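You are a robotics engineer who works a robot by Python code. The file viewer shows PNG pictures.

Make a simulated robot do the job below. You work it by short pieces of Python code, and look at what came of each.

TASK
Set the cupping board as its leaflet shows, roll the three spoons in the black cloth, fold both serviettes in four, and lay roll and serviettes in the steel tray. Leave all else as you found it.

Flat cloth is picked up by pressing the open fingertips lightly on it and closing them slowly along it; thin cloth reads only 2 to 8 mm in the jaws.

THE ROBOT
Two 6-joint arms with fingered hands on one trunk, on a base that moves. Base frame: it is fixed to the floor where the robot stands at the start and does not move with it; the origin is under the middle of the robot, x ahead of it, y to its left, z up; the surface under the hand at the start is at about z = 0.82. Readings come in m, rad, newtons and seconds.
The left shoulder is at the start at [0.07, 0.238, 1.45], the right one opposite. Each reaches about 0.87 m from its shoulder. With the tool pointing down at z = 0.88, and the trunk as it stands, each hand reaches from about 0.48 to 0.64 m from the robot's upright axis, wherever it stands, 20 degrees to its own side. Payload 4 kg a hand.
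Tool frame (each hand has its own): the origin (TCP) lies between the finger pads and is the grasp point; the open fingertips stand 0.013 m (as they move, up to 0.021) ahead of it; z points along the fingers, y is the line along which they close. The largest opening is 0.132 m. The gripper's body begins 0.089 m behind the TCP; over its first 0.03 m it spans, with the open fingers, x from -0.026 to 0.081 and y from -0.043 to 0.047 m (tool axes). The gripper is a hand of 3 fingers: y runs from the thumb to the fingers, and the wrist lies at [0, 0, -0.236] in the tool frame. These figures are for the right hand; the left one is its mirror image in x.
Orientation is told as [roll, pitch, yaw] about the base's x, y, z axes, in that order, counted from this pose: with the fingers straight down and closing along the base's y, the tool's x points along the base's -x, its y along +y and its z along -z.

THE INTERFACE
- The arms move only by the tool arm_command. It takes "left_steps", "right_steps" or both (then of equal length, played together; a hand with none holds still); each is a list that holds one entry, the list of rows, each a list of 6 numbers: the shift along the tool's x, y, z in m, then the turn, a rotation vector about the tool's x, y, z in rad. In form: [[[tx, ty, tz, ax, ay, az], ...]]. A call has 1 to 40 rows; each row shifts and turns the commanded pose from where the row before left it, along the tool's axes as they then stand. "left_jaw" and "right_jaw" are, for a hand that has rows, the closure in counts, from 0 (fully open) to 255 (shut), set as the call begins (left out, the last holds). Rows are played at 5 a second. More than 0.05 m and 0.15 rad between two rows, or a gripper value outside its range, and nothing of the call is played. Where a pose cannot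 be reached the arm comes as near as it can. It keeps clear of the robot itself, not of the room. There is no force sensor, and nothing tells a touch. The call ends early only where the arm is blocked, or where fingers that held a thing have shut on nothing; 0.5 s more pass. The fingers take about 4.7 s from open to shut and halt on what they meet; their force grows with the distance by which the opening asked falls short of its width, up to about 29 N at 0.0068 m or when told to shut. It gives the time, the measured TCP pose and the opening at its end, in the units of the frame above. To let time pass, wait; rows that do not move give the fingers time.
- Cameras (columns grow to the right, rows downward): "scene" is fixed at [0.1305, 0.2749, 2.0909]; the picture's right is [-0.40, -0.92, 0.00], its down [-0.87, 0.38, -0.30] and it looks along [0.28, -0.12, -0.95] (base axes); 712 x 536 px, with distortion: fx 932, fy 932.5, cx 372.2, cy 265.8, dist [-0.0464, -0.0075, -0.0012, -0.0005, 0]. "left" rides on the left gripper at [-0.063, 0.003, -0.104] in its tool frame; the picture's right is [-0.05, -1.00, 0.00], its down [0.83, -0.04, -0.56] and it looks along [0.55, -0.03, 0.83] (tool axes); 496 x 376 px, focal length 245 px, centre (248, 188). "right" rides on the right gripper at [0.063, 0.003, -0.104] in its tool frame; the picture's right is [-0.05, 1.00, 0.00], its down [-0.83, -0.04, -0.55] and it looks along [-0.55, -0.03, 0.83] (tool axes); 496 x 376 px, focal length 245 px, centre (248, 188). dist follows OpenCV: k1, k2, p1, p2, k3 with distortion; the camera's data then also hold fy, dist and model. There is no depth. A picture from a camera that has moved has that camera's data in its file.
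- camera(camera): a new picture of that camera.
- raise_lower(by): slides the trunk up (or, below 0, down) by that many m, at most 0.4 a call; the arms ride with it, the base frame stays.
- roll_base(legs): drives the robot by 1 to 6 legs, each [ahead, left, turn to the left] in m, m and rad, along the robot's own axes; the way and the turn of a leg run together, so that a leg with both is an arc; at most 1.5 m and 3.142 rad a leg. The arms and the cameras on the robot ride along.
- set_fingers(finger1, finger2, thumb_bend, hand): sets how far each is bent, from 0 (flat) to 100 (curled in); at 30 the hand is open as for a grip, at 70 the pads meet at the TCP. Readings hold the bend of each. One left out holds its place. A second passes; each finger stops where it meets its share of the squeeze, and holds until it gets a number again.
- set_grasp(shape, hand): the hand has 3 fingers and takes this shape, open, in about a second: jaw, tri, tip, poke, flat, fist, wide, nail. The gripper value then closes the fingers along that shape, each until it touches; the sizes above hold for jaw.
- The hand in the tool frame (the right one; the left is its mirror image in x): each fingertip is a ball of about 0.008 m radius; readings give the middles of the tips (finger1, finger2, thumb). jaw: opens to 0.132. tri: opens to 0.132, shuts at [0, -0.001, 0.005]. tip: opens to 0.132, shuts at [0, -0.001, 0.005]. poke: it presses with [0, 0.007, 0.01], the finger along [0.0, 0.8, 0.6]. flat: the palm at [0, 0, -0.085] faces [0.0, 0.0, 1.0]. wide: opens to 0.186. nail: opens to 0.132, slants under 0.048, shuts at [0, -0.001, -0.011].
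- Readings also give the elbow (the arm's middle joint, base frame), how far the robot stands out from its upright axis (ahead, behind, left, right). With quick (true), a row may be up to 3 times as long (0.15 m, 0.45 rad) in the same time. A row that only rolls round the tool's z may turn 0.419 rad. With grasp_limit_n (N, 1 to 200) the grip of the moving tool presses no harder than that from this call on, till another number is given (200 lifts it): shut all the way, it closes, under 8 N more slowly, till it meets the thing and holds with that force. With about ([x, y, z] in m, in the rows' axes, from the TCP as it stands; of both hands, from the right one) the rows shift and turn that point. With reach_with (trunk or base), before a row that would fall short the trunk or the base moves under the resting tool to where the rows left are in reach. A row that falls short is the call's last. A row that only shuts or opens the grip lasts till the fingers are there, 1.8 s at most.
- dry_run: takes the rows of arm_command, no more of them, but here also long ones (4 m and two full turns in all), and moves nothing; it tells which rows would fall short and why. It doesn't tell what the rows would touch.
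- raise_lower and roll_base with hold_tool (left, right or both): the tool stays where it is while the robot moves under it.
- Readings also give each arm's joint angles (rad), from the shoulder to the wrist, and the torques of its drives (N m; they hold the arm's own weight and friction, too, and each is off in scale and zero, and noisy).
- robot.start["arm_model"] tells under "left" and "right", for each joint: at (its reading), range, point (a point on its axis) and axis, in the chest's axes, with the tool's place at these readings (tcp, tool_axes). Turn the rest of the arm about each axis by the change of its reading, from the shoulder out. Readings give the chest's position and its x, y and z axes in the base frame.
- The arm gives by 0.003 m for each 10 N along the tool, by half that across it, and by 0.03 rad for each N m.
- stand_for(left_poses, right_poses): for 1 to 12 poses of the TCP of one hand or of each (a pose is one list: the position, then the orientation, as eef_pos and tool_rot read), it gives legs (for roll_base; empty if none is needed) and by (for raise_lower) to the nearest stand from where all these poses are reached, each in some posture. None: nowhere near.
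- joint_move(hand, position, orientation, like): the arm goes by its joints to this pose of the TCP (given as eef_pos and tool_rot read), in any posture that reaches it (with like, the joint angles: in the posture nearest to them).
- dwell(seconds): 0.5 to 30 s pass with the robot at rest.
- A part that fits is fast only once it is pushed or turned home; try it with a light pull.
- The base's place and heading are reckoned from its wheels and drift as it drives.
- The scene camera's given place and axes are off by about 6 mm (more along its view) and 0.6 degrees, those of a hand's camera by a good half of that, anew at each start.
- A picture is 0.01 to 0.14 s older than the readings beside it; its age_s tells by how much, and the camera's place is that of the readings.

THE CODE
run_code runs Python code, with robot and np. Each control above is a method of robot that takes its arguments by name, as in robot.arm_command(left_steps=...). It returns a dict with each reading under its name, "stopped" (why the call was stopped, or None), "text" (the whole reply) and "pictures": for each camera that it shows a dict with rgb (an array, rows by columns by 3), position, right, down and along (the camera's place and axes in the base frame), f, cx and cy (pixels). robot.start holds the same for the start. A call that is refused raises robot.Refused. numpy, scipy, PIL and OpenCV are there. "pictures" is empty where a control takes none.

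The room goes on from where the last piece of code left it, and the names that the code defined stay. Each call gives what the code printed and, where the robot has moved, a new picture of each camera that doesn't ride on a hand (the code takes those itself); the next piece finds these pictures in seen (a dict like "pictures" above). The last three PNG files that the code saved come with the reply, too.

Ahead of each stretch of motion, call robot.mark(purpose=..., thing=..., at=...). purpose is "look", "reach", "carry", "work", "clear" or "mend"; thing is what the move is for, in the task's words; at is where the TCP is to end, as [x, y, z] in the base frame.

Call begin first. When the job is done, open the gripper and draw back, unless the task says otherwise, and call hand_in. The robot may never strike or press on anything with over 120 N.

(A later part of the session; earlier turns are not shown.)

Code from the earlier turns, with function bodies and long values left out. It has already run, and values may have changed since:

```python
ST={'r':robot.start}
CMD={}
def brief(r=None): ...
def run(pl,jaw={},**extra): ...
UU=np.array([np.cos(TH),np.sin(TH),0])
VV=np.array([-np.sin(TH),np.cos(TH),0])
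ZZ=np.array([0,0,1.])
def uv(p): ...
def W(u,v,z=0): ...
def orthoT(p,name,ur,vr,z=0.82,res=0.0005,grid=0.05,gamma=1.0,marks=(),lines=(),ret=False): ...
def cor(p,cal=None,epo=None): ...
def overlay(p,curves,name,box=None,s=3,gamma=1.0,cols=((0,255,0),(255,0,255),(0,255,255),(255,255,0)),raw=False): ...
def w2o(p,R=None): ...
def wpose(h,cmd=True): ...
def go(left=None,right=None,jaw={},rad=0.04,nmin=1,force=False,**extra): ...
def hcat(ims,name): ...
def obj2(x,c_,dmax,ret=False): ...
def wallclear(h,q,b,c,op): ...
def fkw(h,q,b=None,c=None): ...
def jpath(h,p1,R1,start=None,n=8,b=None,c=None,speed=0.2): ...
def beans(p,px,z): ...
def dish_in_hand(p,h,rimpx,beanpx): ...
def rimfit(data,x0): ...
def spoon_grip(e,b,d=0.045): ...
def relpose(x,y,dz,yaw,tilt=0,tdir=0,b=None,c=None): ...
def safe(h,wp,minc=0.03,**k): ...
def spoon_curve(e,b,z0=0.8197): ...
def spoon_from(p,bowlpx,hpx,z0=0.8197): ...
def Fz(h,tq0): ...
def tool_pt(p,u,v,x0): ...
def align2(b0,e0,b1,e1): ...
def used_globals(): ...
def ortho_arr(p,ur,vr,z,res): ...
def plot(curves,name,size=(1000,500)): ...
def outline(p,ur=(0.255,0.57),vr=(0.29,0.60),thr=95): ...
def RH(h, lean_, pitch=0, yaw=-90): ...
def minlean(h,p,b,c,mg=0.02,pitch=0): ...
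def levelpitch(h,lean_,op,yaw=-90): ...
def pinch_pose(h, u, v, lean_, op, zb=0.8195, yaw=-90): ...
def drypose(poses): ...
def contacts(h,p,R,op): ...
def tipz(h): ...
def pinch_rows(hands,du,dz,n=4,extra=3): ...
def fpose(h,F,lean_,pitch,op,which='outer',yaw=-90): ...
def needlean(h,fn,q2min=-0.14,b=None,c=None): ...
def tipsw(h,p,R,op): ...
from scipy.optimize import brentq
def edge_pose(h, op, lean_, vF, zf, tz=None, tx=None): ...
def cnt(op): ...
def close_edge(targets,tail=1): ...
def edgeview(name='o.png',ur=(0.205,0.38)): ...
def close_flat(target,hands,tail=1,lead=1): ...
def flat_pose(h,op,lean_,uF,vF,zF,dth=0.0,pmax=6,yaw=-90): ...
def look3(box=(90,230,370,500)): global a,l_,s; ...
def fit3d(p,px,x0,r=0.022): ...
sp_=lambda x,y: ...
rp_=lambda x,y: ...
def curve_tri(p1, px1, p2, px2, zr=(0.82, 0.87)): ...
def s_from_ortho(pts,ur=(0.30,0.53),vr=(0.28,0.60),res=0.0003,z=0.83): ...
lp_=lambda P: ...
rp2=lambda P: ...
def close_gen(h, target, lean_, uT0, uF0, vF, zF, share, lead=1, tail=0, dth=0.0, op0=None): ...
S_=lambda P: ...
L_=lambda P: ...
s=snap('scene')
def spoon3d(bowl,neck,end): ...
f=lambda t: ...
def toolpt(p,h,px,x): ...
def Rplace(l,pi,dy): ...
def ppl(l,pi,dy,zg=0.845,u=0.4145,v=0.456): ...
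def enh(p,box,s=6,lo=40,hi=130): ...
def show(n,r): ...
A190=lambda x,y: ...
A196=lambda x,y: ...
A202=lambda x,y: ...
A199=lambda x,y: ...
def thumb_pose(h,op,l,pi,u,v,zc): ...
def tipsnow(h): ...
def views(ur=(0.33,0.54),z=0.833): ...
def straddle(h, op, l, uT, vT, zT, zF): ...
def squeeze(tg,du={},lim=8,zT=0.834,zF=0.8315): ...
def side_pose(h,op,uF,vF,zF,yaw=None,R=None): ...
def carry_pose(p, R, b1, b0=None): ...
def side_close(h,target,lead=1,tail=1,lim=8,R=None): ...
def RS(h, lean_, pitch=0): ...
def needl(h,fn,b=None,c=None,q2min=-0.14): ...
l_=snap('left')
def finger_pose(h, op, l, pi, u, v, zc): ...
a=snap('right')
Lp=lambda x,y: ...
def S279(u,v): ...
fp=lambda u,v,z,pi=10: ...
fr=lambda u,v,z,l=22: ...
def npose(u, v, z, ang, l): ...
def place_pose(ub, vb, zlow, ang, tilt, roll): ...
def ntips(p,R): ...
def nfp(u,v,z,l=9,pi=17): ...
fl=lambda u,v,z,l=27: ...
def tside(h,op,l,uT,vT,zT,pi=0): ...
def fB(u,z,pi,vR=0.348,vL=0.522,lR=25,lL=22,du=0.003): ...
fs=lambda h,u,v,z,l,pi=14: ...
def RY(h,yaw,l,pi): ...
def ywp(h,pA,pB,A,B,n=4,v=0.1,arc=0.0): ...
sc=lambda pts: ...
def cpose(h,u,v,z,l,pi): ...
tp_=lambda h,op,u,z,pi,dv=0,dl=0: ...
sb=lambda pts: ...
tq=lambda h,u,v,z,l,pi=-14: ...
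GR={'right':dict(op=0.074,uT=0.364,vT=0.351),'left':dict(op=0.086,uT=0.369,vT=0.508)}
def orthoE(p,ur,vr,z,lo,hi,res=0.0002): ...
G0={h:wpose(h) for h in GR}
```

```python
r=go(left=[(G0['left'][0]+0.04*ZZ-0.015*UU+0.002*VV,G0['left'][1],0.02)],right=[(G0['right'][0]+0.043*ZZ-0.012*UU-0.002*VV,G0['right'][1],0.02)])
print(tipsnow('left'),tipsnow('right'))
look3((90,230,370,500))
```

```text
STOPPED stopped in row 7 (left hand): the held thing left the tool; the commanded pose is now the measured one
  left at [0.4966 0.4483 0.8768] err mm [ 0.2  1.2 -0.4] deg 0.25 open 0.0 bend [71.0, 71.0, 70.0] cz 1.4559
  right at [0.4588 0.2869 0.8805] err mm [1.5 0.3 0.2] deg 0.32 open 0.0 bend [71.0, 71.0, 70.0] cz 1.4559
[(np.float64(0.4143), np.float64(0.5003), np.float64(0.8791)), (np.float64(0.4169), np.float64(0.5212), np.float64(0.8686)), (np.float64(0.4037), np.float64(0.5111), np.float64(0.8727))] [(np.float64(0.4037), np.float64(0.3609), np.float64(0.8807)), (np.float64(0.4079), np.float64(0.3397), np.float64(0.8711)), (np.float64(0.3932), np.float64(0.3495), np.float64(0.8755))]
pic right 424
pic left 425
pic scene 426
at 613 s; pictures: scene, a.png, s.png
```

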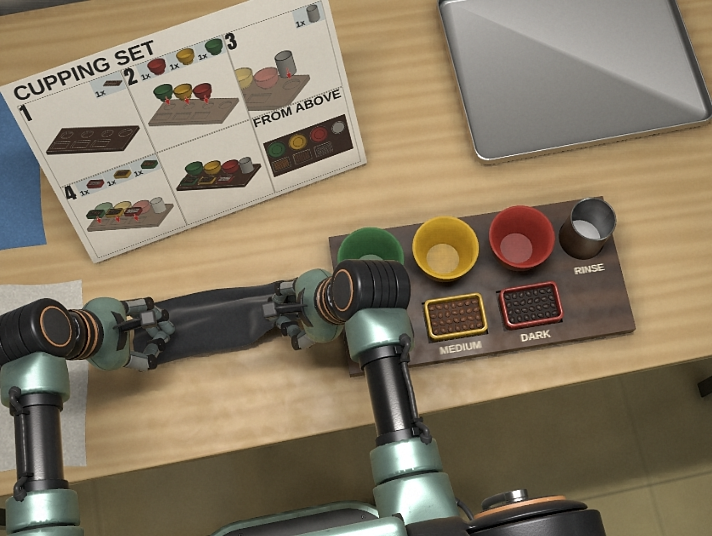

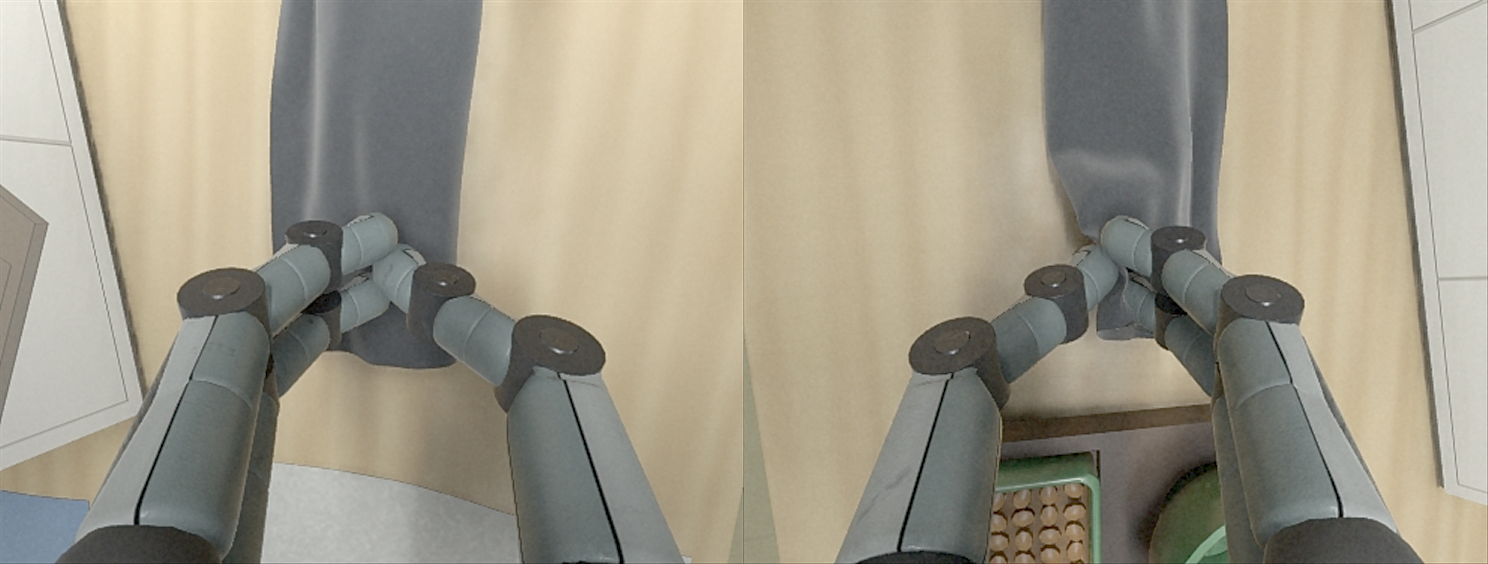

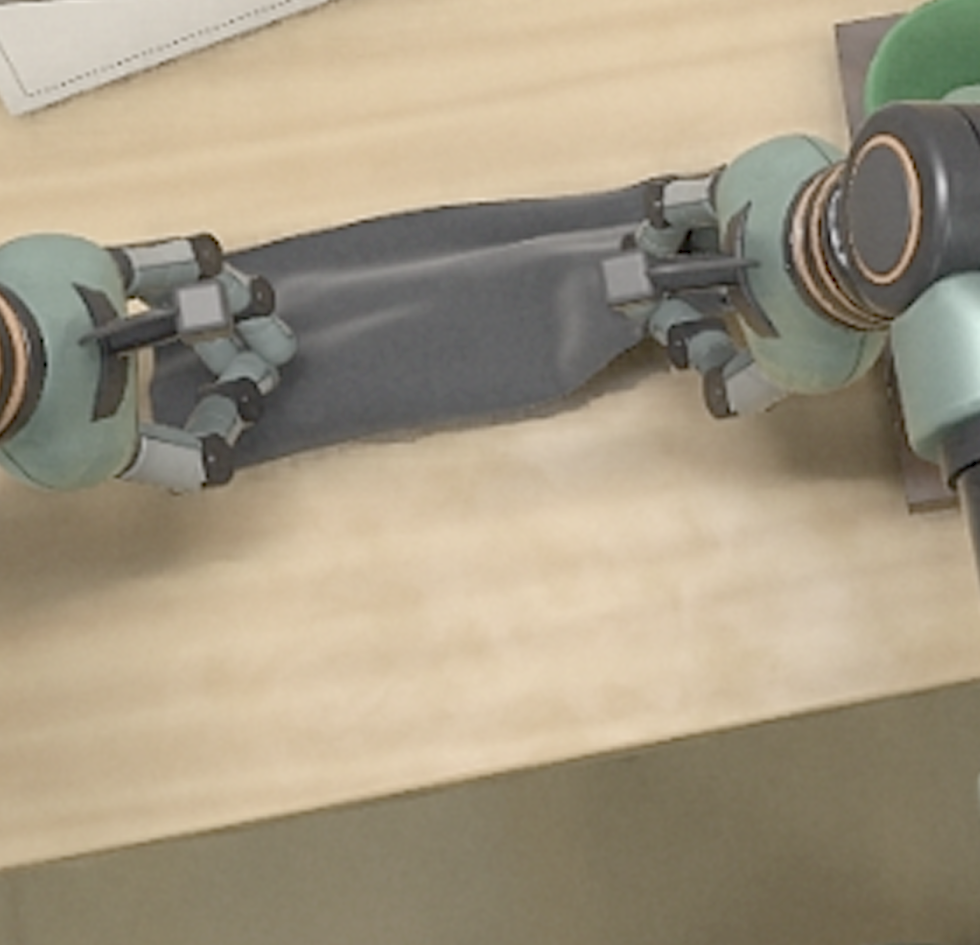

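```python
hcat([overlay(l_,[],None,box=(160,0,345,260),s=3.8,gamma=0.42),overlay(a,[],None,box=(170,0,355,260),s=3.8,gamma=0.42)],'a.png')
overlay(s,[],'s.png',box=(115,255,335,385),s=7,gamma=0.45)
print(ST['r']['text'][:1500])
```

```text
clock: 612.6
left_eef_pos: [0.4966, 0.4483, 0.8768]
left_tool_rot: [0.185, -0.442, -1.812]
left_opening: 0.0
left_shape: jaw
left_bend: [71.0, 71.0, 70.0]
left_fingertips: [[-0.0122, 0.0045, 0.0041], [0.0113, 0.0054, 0.0048], [-0.0005, -0.007, 0.0035]]
left_joint angles: [0.0, -0.138, 0.0, 1.503, 0.319, -1.353, -0.093]
left_joint torques: [10.49, -3.53, -0.22, 5.96, 0.39, 0.4, 0.07]
left_elbow: [0.169, 0.613, 1.139]
right_eef_pos: [0.4588, 0.2869, 0.8805]
right_tool_rot: [0.241, 0.466, -1.62]
right_opening: 0.0
right_shape: jaw
right_bend: [71.0, 71.0, 70.0]
right_fingertips: [[0.0114, 0.0045, 0.0068], [-0.0122, 0.0064, 0.0061], [0.0, -0.0069, 0.0041]]
right_joint angles: [-0.063, -0.136, 0.0, 1.566, 0.36, -1.321, -0.138]
right_joint torques: [6.97, -2.94, 0.14, 5.73, 0.49, 0.18, 0.0]
right_elbow: [0.086, 0.234, 1.138]
left joints allow a turn about the tool's z of: [2.793, -2.967]
right joints allow a turn about the tool's z of: [3.142, -2.793]
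trunk travel left (down, up): [-0.902, 0.038]
robot x, y, heading: [0.039, 0.4351, -0.162]
stands out: [0.49, 0.27, 0.3, 0.3]
chest position: [0.0413, 0.4379, 1.4559]
chest axes: [[0.9866, -0.163, -0.0017], [0.163, 0.9866, 0.0], [0.0017, -0.0002, 1.0]]
stopped in row 7 (left hand): the held thing left the tool; the commanded pose is now the measured one
at 613 s; pictures: a.png, s.png
```

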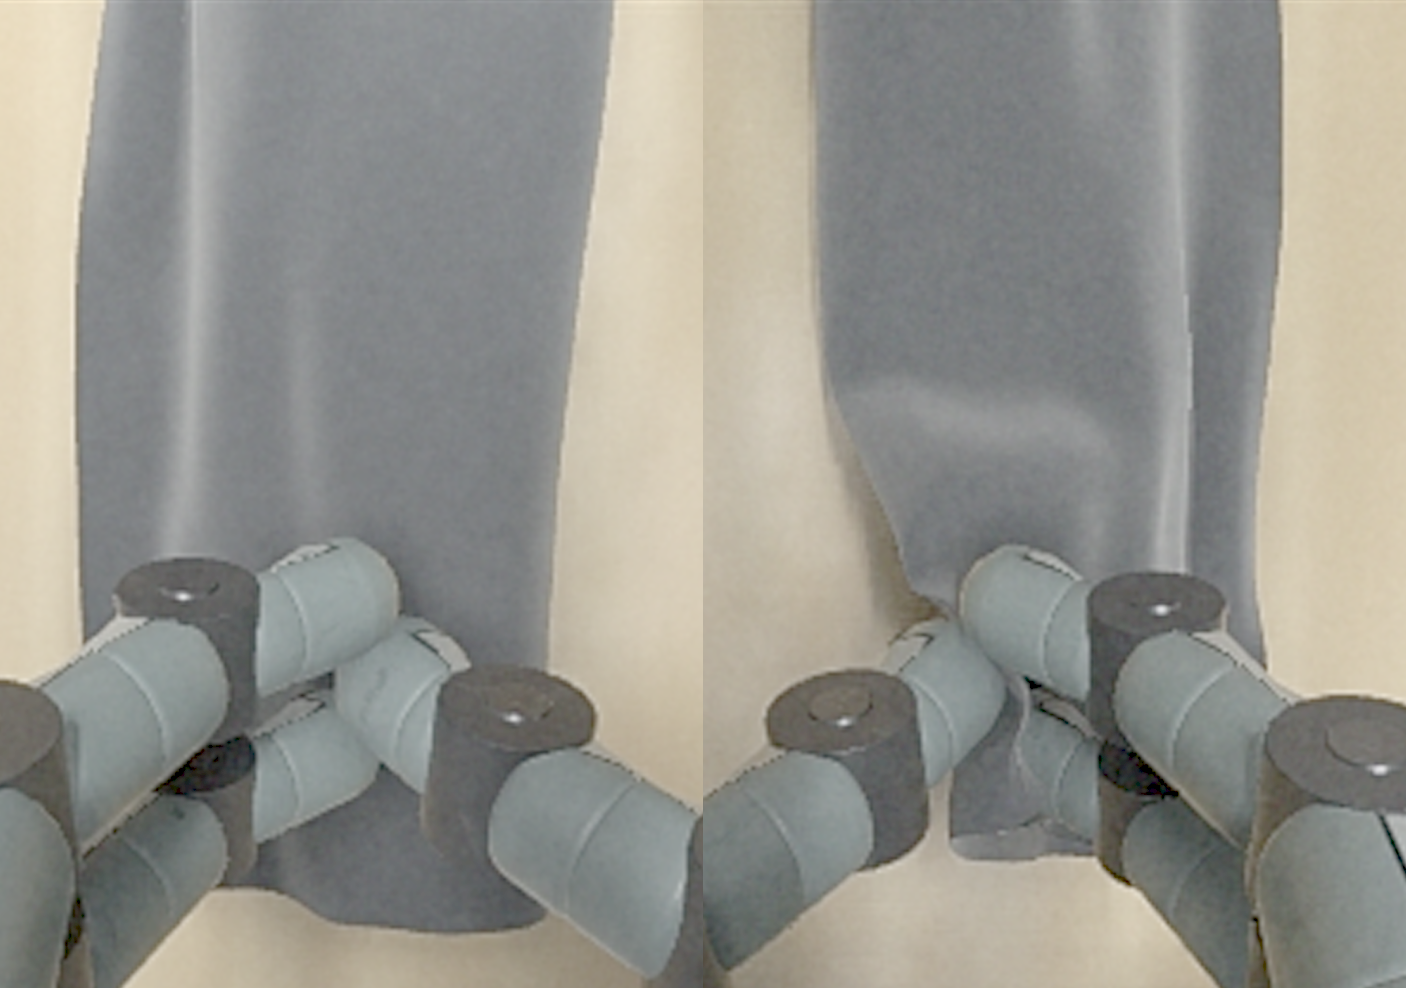

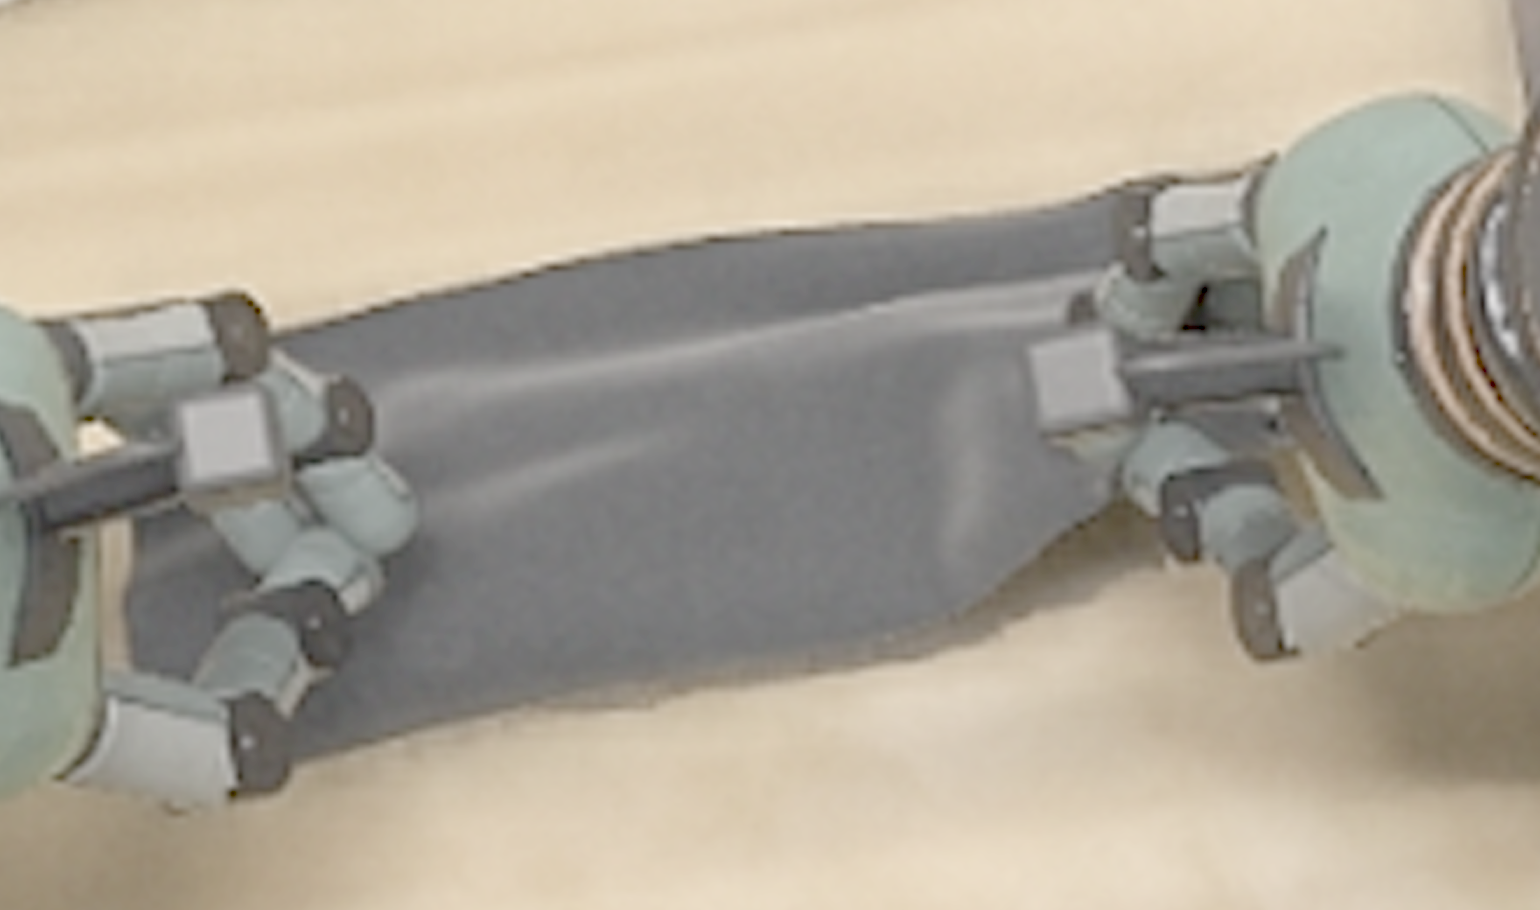

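```python
robot.mark(purpose="mend",thing="roll of spoons",at=[float(x) for x in w2o(W(0.415,0.549,0.835))])
lL=needl('left',lambda l:straddle('left',0.08,l,0.33,0.549,0.8295,0.8305))+0.5; print(lL)
p,R=straddle('left',0.08,lL,0.368,0.549,0.8295,0.8305)
pr,Rr=wpose('right')
r=go(left=[(p+0.03*ZZ,R,0.02)],right=[(pr-0.018*ZZ,Rr,0.01)],jaw={'left':cnt(0.08)},grasp_limit_n=12,nmin=15)
look3((90,230,370,500))
orthoT(cor(l_),'s.png',(0.35,0.50),(0.44,0.61),z=0.83,res=0.00016,grid=0.01,gamma=0.5)
```

```text
15.0
  left at [0.5091 0.4832 0.8666] err mm [-0.1 -0.6  0.6] deg 0.25 open 0.0792 bend [46.0, 46.0, 47.0] cz 1.4559
  right at [0.4585 0.2873 0.8631] err mm [-0.3  0.4  0.6] deg 0.00 open 0.0 bend [71.0, 71.0, 70.0] cz 1.4559
pic right 427
pic left 428
pic scene 429
at 617 s; pictures: scene, a.png, s.png
```

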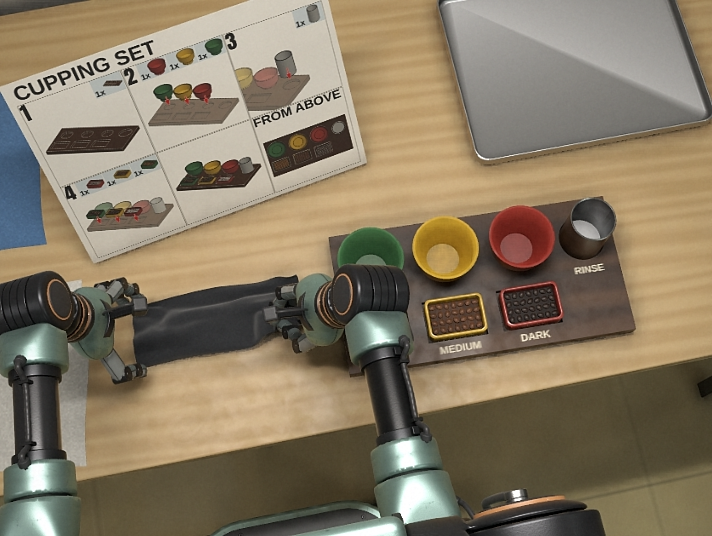

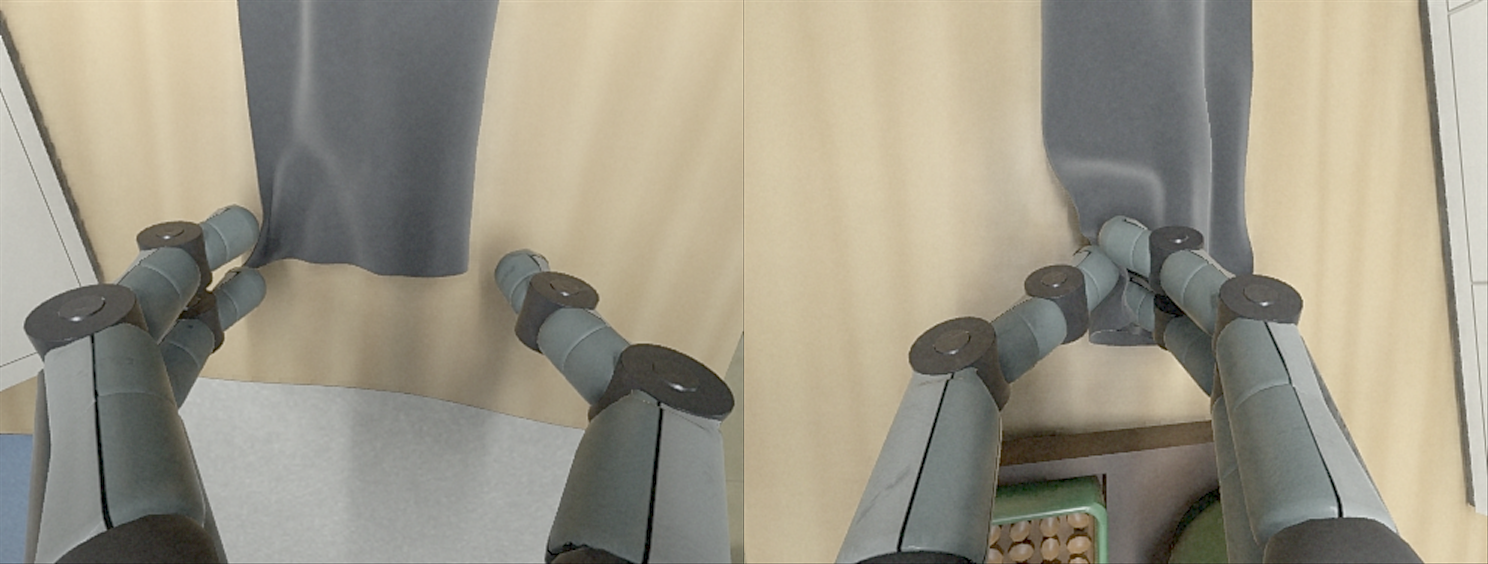

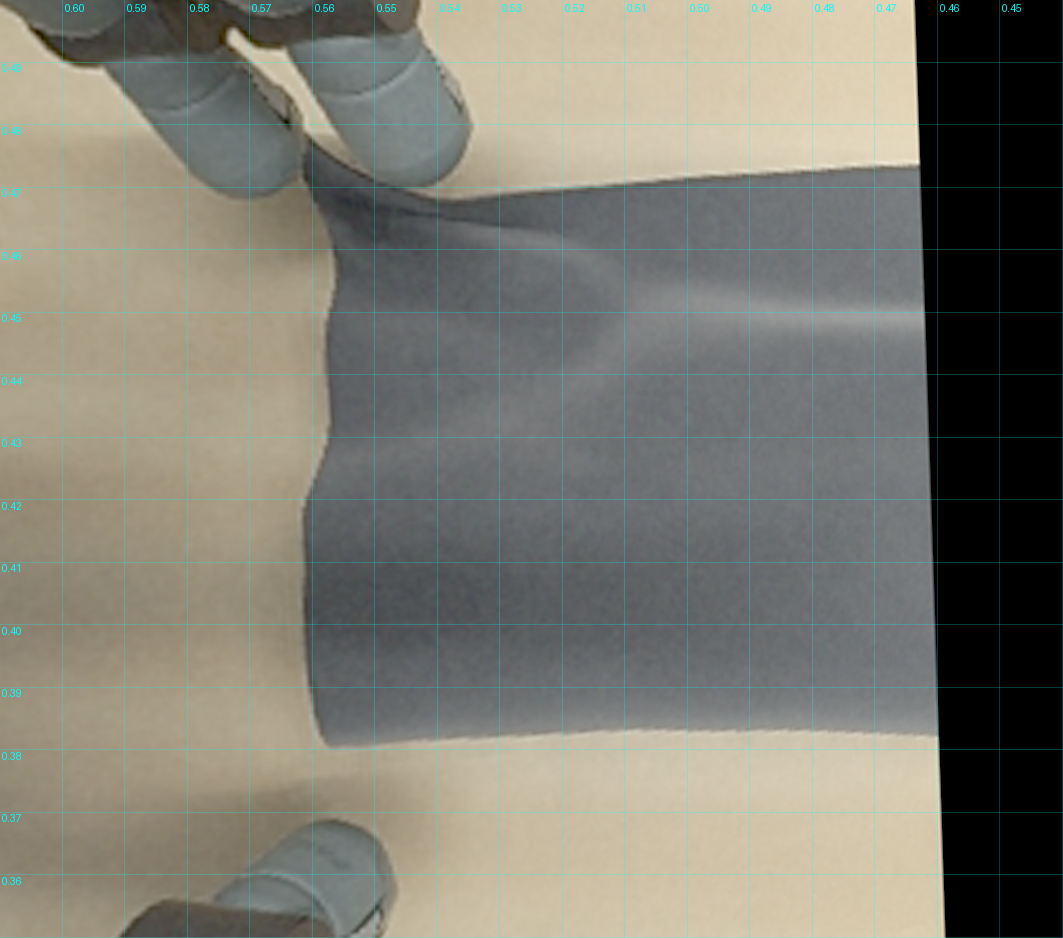

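```python
def fstr(h,op,l,uF,vF,zF,zT):
    # outer finger centre fixed; pitch so that the thumb is at zT
    f=lambda pi:(lambda T:(T[1,2]-T[2,2])-(zF-zT))(tipsw(h,np.zeros(3),RH(h,l,pi),op))
    pi=brentq(f,-30,30); return finger_pose(h,op,l,pi,uF,vF,zF)
lL=16.5
p,R=fstr('left',0.052,lL,0.438,0.555,0.8292,0.8295)
r=go(left=[(p+0.018*ZZ,R,0.02),(p,R,0.02)],jaw={'left':cnt(0.052)},rad=0.005,nmin=8)
print(tipsnow('left'))
seq=[w2o(*fstr('left',max(0.02,0.052-0.0056*(k+0.7)),lL,0.438,0.555,0.8288,0.8292)) for k in range(1,8)]
r=run({'left':seq},{'left':cnt(0.02)})
print(tipsnow('left'))
look3((90,230,370,500))
```

```text
left at [0.4955 0.4806 0.837 ] err mm [ 0.1 -0.2  1.5] deg 0.14 open 0.0517 bend [54.0, 55.0, 54.0] cz 1.456
[(np.float64(0.4369), np.float64(0.5319), np.float64(0.8353)), (np.float64(0.4361), np.float64(0.5545), np.float64(0.8291)), (np.float64(0.369), np.float64(0.5439), np.float64(0.8294))]
  left at [0.5111 0.4784 0.8368] err mm [0.3 0.2 1.7] deg 0.22 open 0.015 bend [66.0, 67.0, 65.0] cz 1.456
[(np.float64(0.433), np.float64(0.5324), np.float64(0.8351)), (np.float64(0.4322), np.float64(0.5555), np.float64(0.829)), (np.float64(0.4048), np.float64(0.5446), np.float64(0.8307))]
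pic right 430
pic left 431
pic scene 432
at 621 s; pictures: scene, a.png, s.png
```

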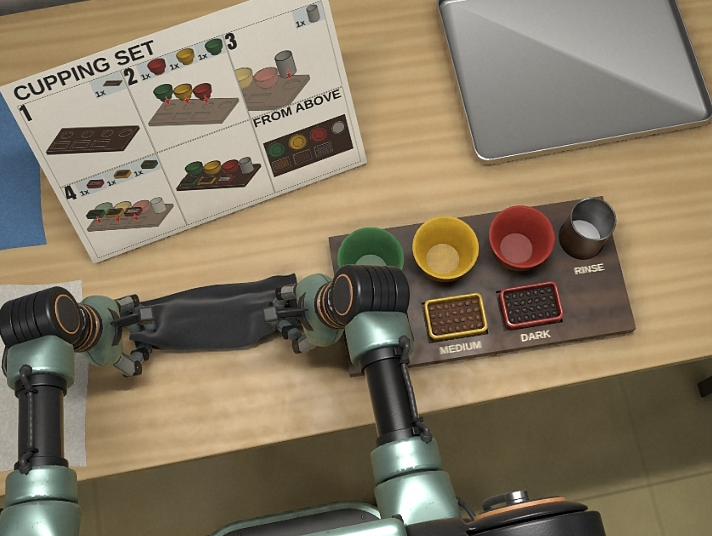

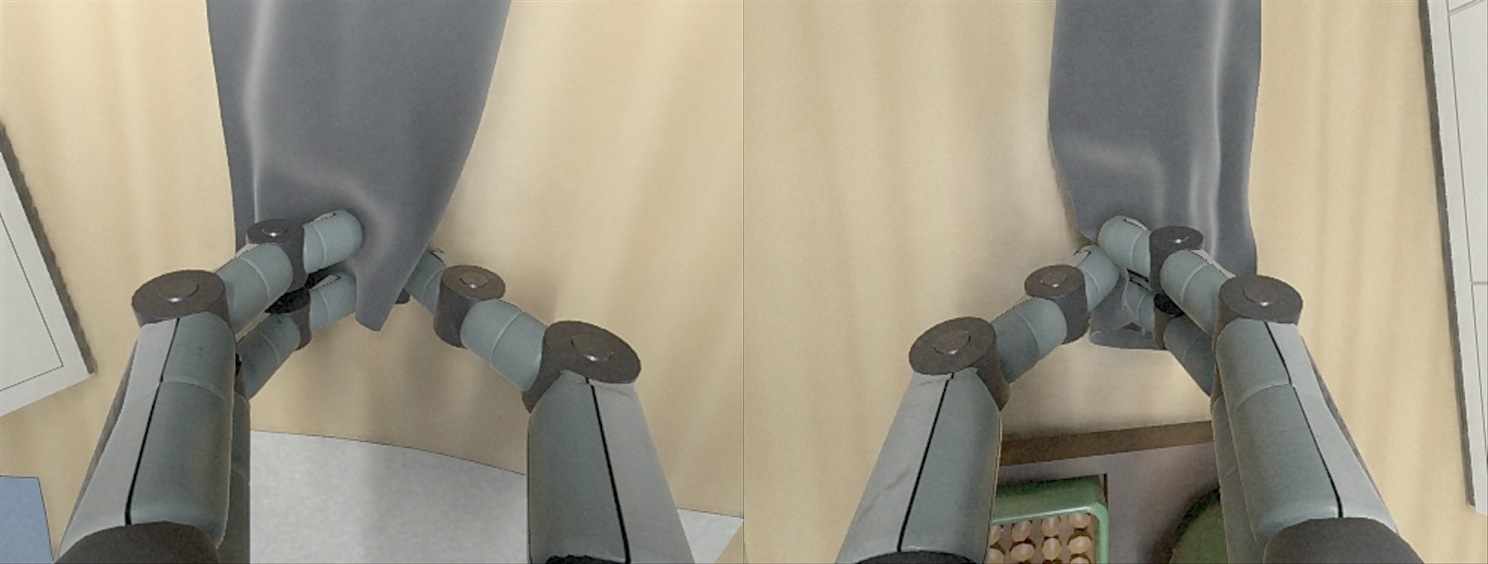

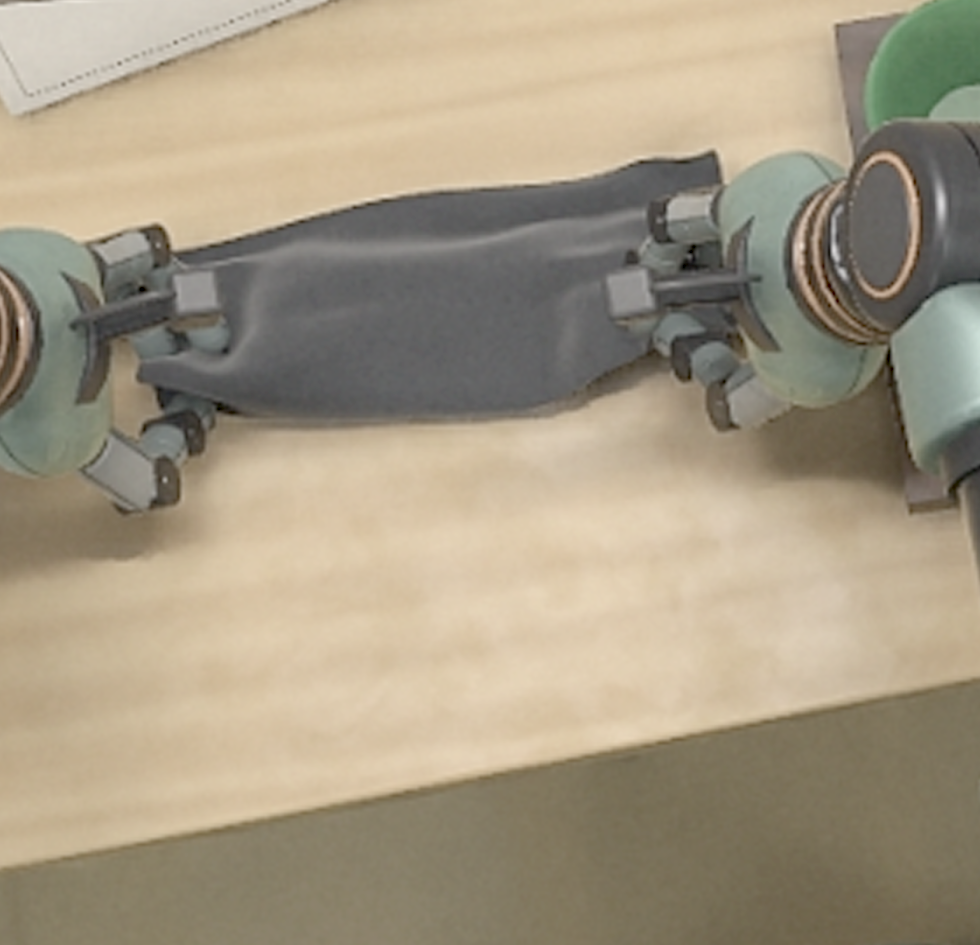

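```python
seq=[w2o(*fstr('left',op,lL,0.434,0.554,0.8285,0.829)) for op in (0.014,0.009,0.005,0.005,0.005)]
r=run({'left':seq},{'left':255},grasp_limit_n=15)
print(tipsnow('left'))
G0={h:wpose(h) for h in GR}; print({h:(uv(G0[h][0]).round(4),G0[h][0][2].round(4)) for h in G0})
r=go(left=[(W(0.41,0.547,0.872),G0['left'][1],0.025)],right=[(W(0.398,0.343,0.878),G0['right'][1],0.012)],grasp_limit_n=15)
print(tipsnow('left'),tipsnow('right'))
look3((90,230,370,500))
```

```text
left at [0.5132 0.4761 0.8369] err mm [-0.5 -0.7  2. ] deg 0.24 open 0.0053 bend [72.0, 71.0, 71.0] cz 1.456
[(np.float64(0.4272), np.float64(0.5321), np.float64(0.8362)), (np.float64(0.4292), np.float64(0.5549), np.float64(0.8297)), (np.float64(0.4169), np.float64(0.5441), np.float64(0.833))]
{'right': (array([0.3992, 0.3476]), np.float64(0.8625)), 'left': (array([0.4223, 0.5439]), np.float64(0.8349))}
  left at [0.5011 0.4814 0.8719] err mm [-1.  -0.4 -0.1] deg 0.09 open 0.0 bend [71.0, 71.0, 71.0] cz 1.4559
  right at [0.4563 0.2825 0.8786] err mm [-0.5 -0.   0.6] deg 0.11 open 0.0 bend [71.0, 71.0, 70.0] cz 1.4559
[(np.float64(0.415), np.float64(0.5342), np.float64(0.8713)), (np.float64(0.417), np.float64(0.5573), np.float64(0.8654)), (np.float64(0.404), np.float64(0.5464), np.float64(0.87))] [(np.float64(0.4014), np.float64(0.3565), np.float64(0.8793)), (np.float64(0.4044), np.float64(0.3355), np.float64(0.8682)), (np.float64(0.392), np.float64(0.3449), np.float64(0.873))]
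pic right 433
pic left 434
pic scene 435
at 625 s; pictures: scene, a.png, s.png
```

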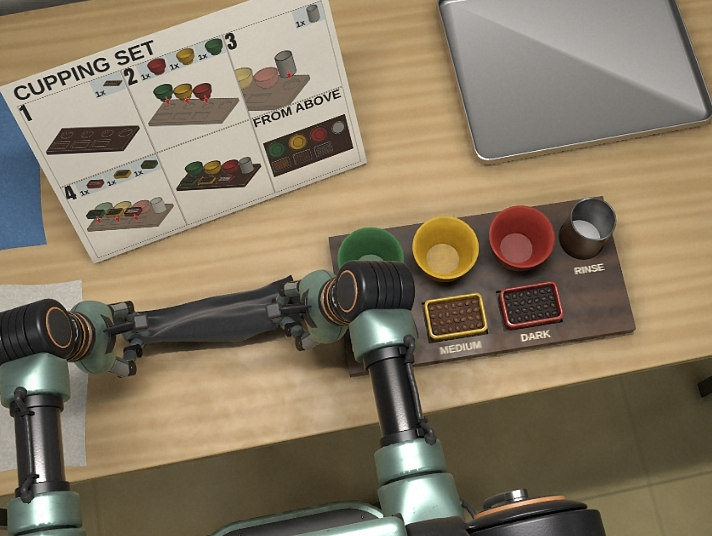

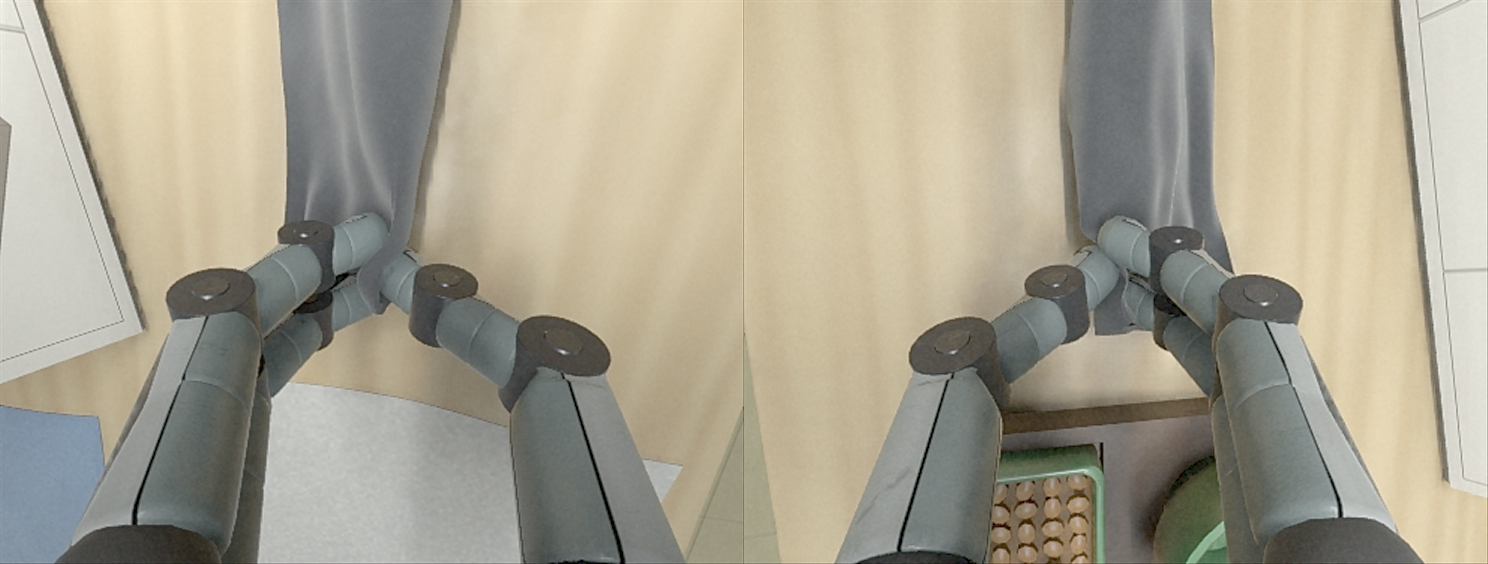

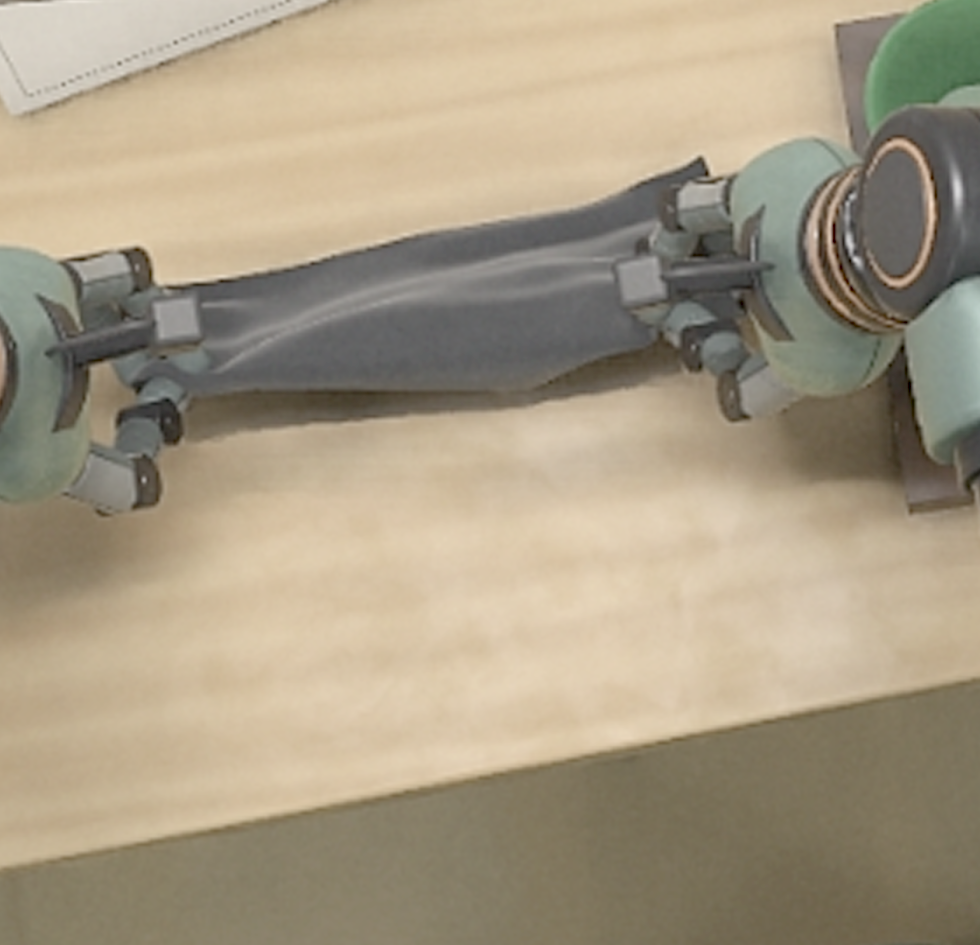

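```python
r=go(left=[(W(0.398,0.548,0.897),G0['left'][1],0.025)],right=[(W(0.390,0.342,0.903),G0['right'][1],0.025)])
look3((90,230,370,500))
```

```text
left at [0.49   0.4841 0.897 ] err mm [-0.4 -0.7  0. ] deg 0.09 open 0.0 bend [71.0, 71.0, 71.0] cz 1.4559
  right at [0.4481 0.2831 0.9033] err mm [-0.7  0.3  0.3] deg 0.00 open 0.0 bend [71.0, 71.0, 70.0] cz 1.4559
pic right 436
pic left 437
pic scene 438
at 627 s; pictures: scene, a.png, s.png
```

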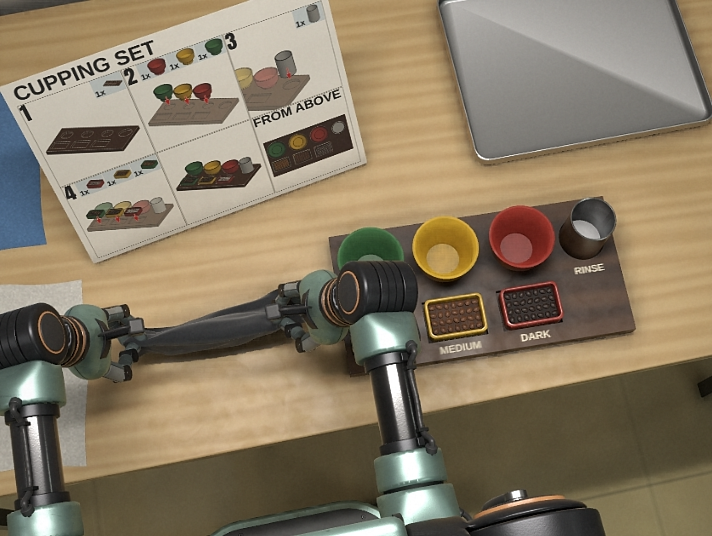

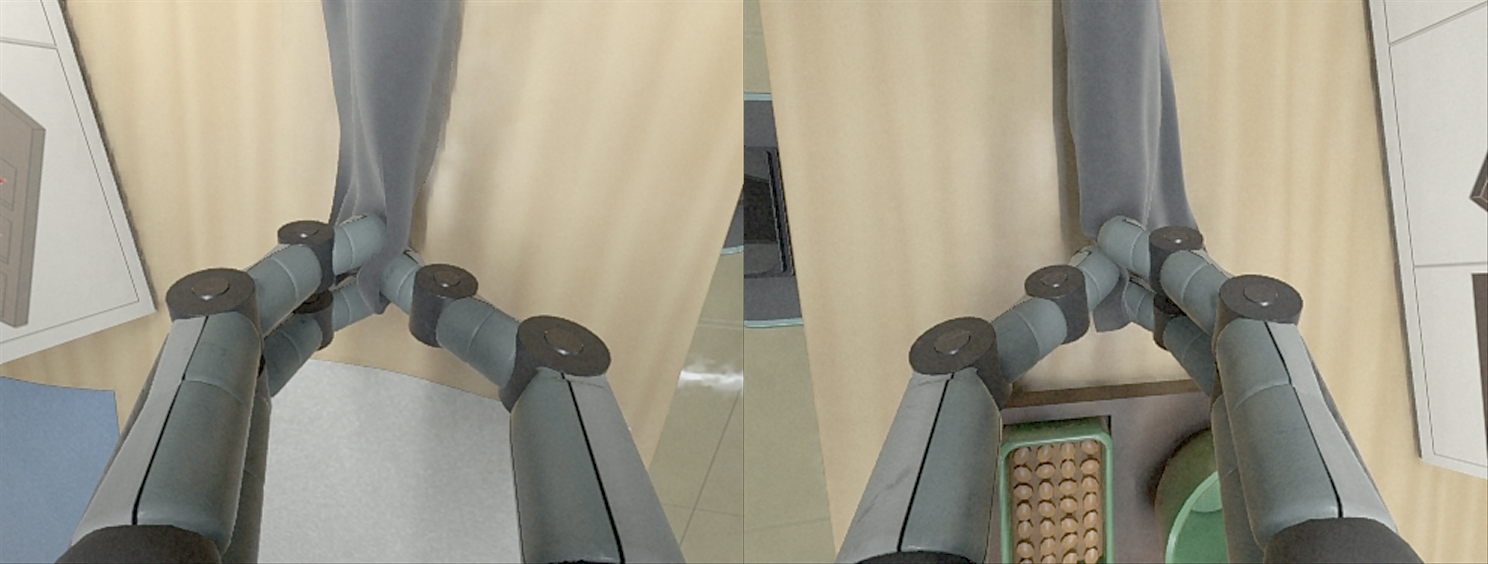

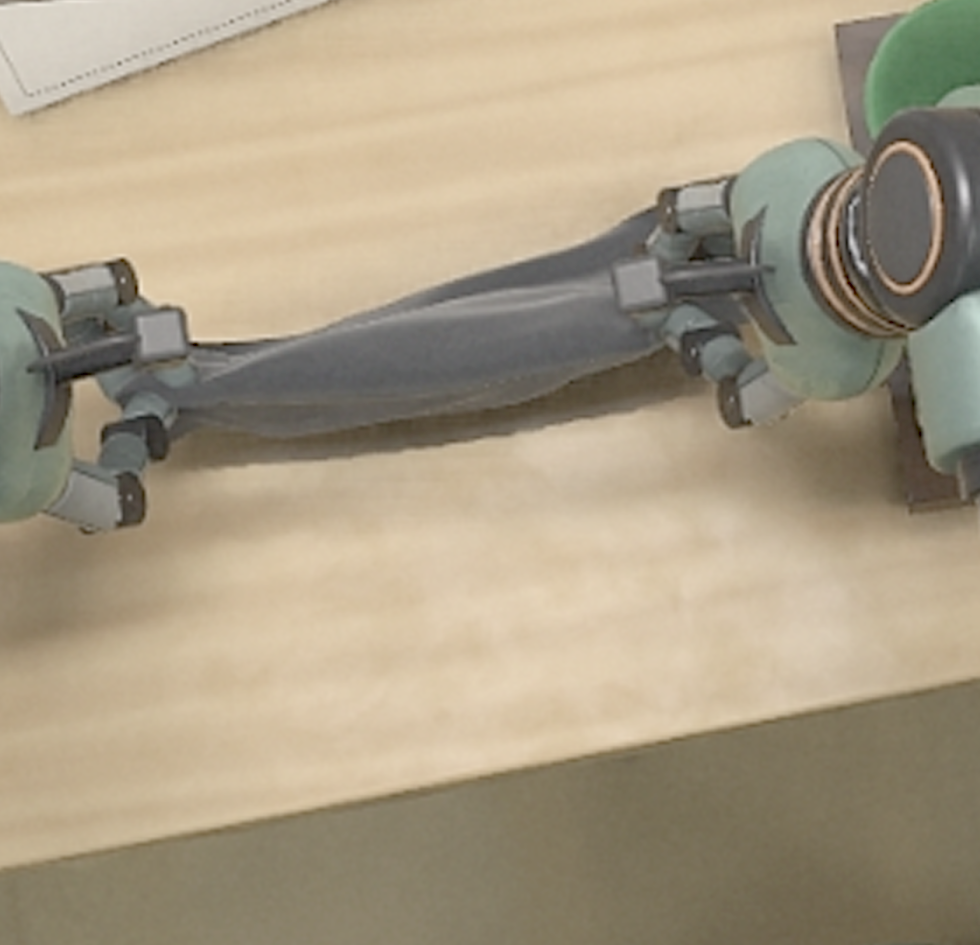

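```python
look3(); brief(); print(tipsnow('left')); print(tipsnow('right'))
overlay(s,[],'full.png',s=1.5,gamma=0.7)
```

```text
pic right 439
pic left 440
pic scene 441
t 626.3 stopped None base [0.039, 0.4351, -0.162] cz 1.4559 out [0.48, 0.27, 0.3, 0.3]
  left [0.49, 0.4841, 0.897] [0.173, -0.283, -1.785] open 0.0 bend [71.0, 71.0, 71.0] q [-0.056, -0.164, 0.0, 1.667, 0.127, -1.452, -0.054]
  right [0.4481, 0.2831, 0.9033] [0.241, 0.466, -1.62] open 0.0 bend [71.0, 71.0, 70.0] q [-0.101, -0.134, 0.0, 1.679, 0.358, -1.393, -0.115]
[(np.float64(0.403), np.float64(0.5352), np.float64(0.8963)), (np.float64(0.405), np.float64(0.5583), np.float64(0.8904)), (np.float64(0.392), np.float64(0.5474), np.float64(0.895))]
[(np.float64(0.3934), np.float64(0.3555), np.float64(0.9043)), (np.float64(0.3964), np.float64(0.3345), np.float64(0.8932)), (np.float64(0.384), np.float64(0.3439), np.float64(0.898))]
at 627 s; pictures: a.png, s.png, full.png
```

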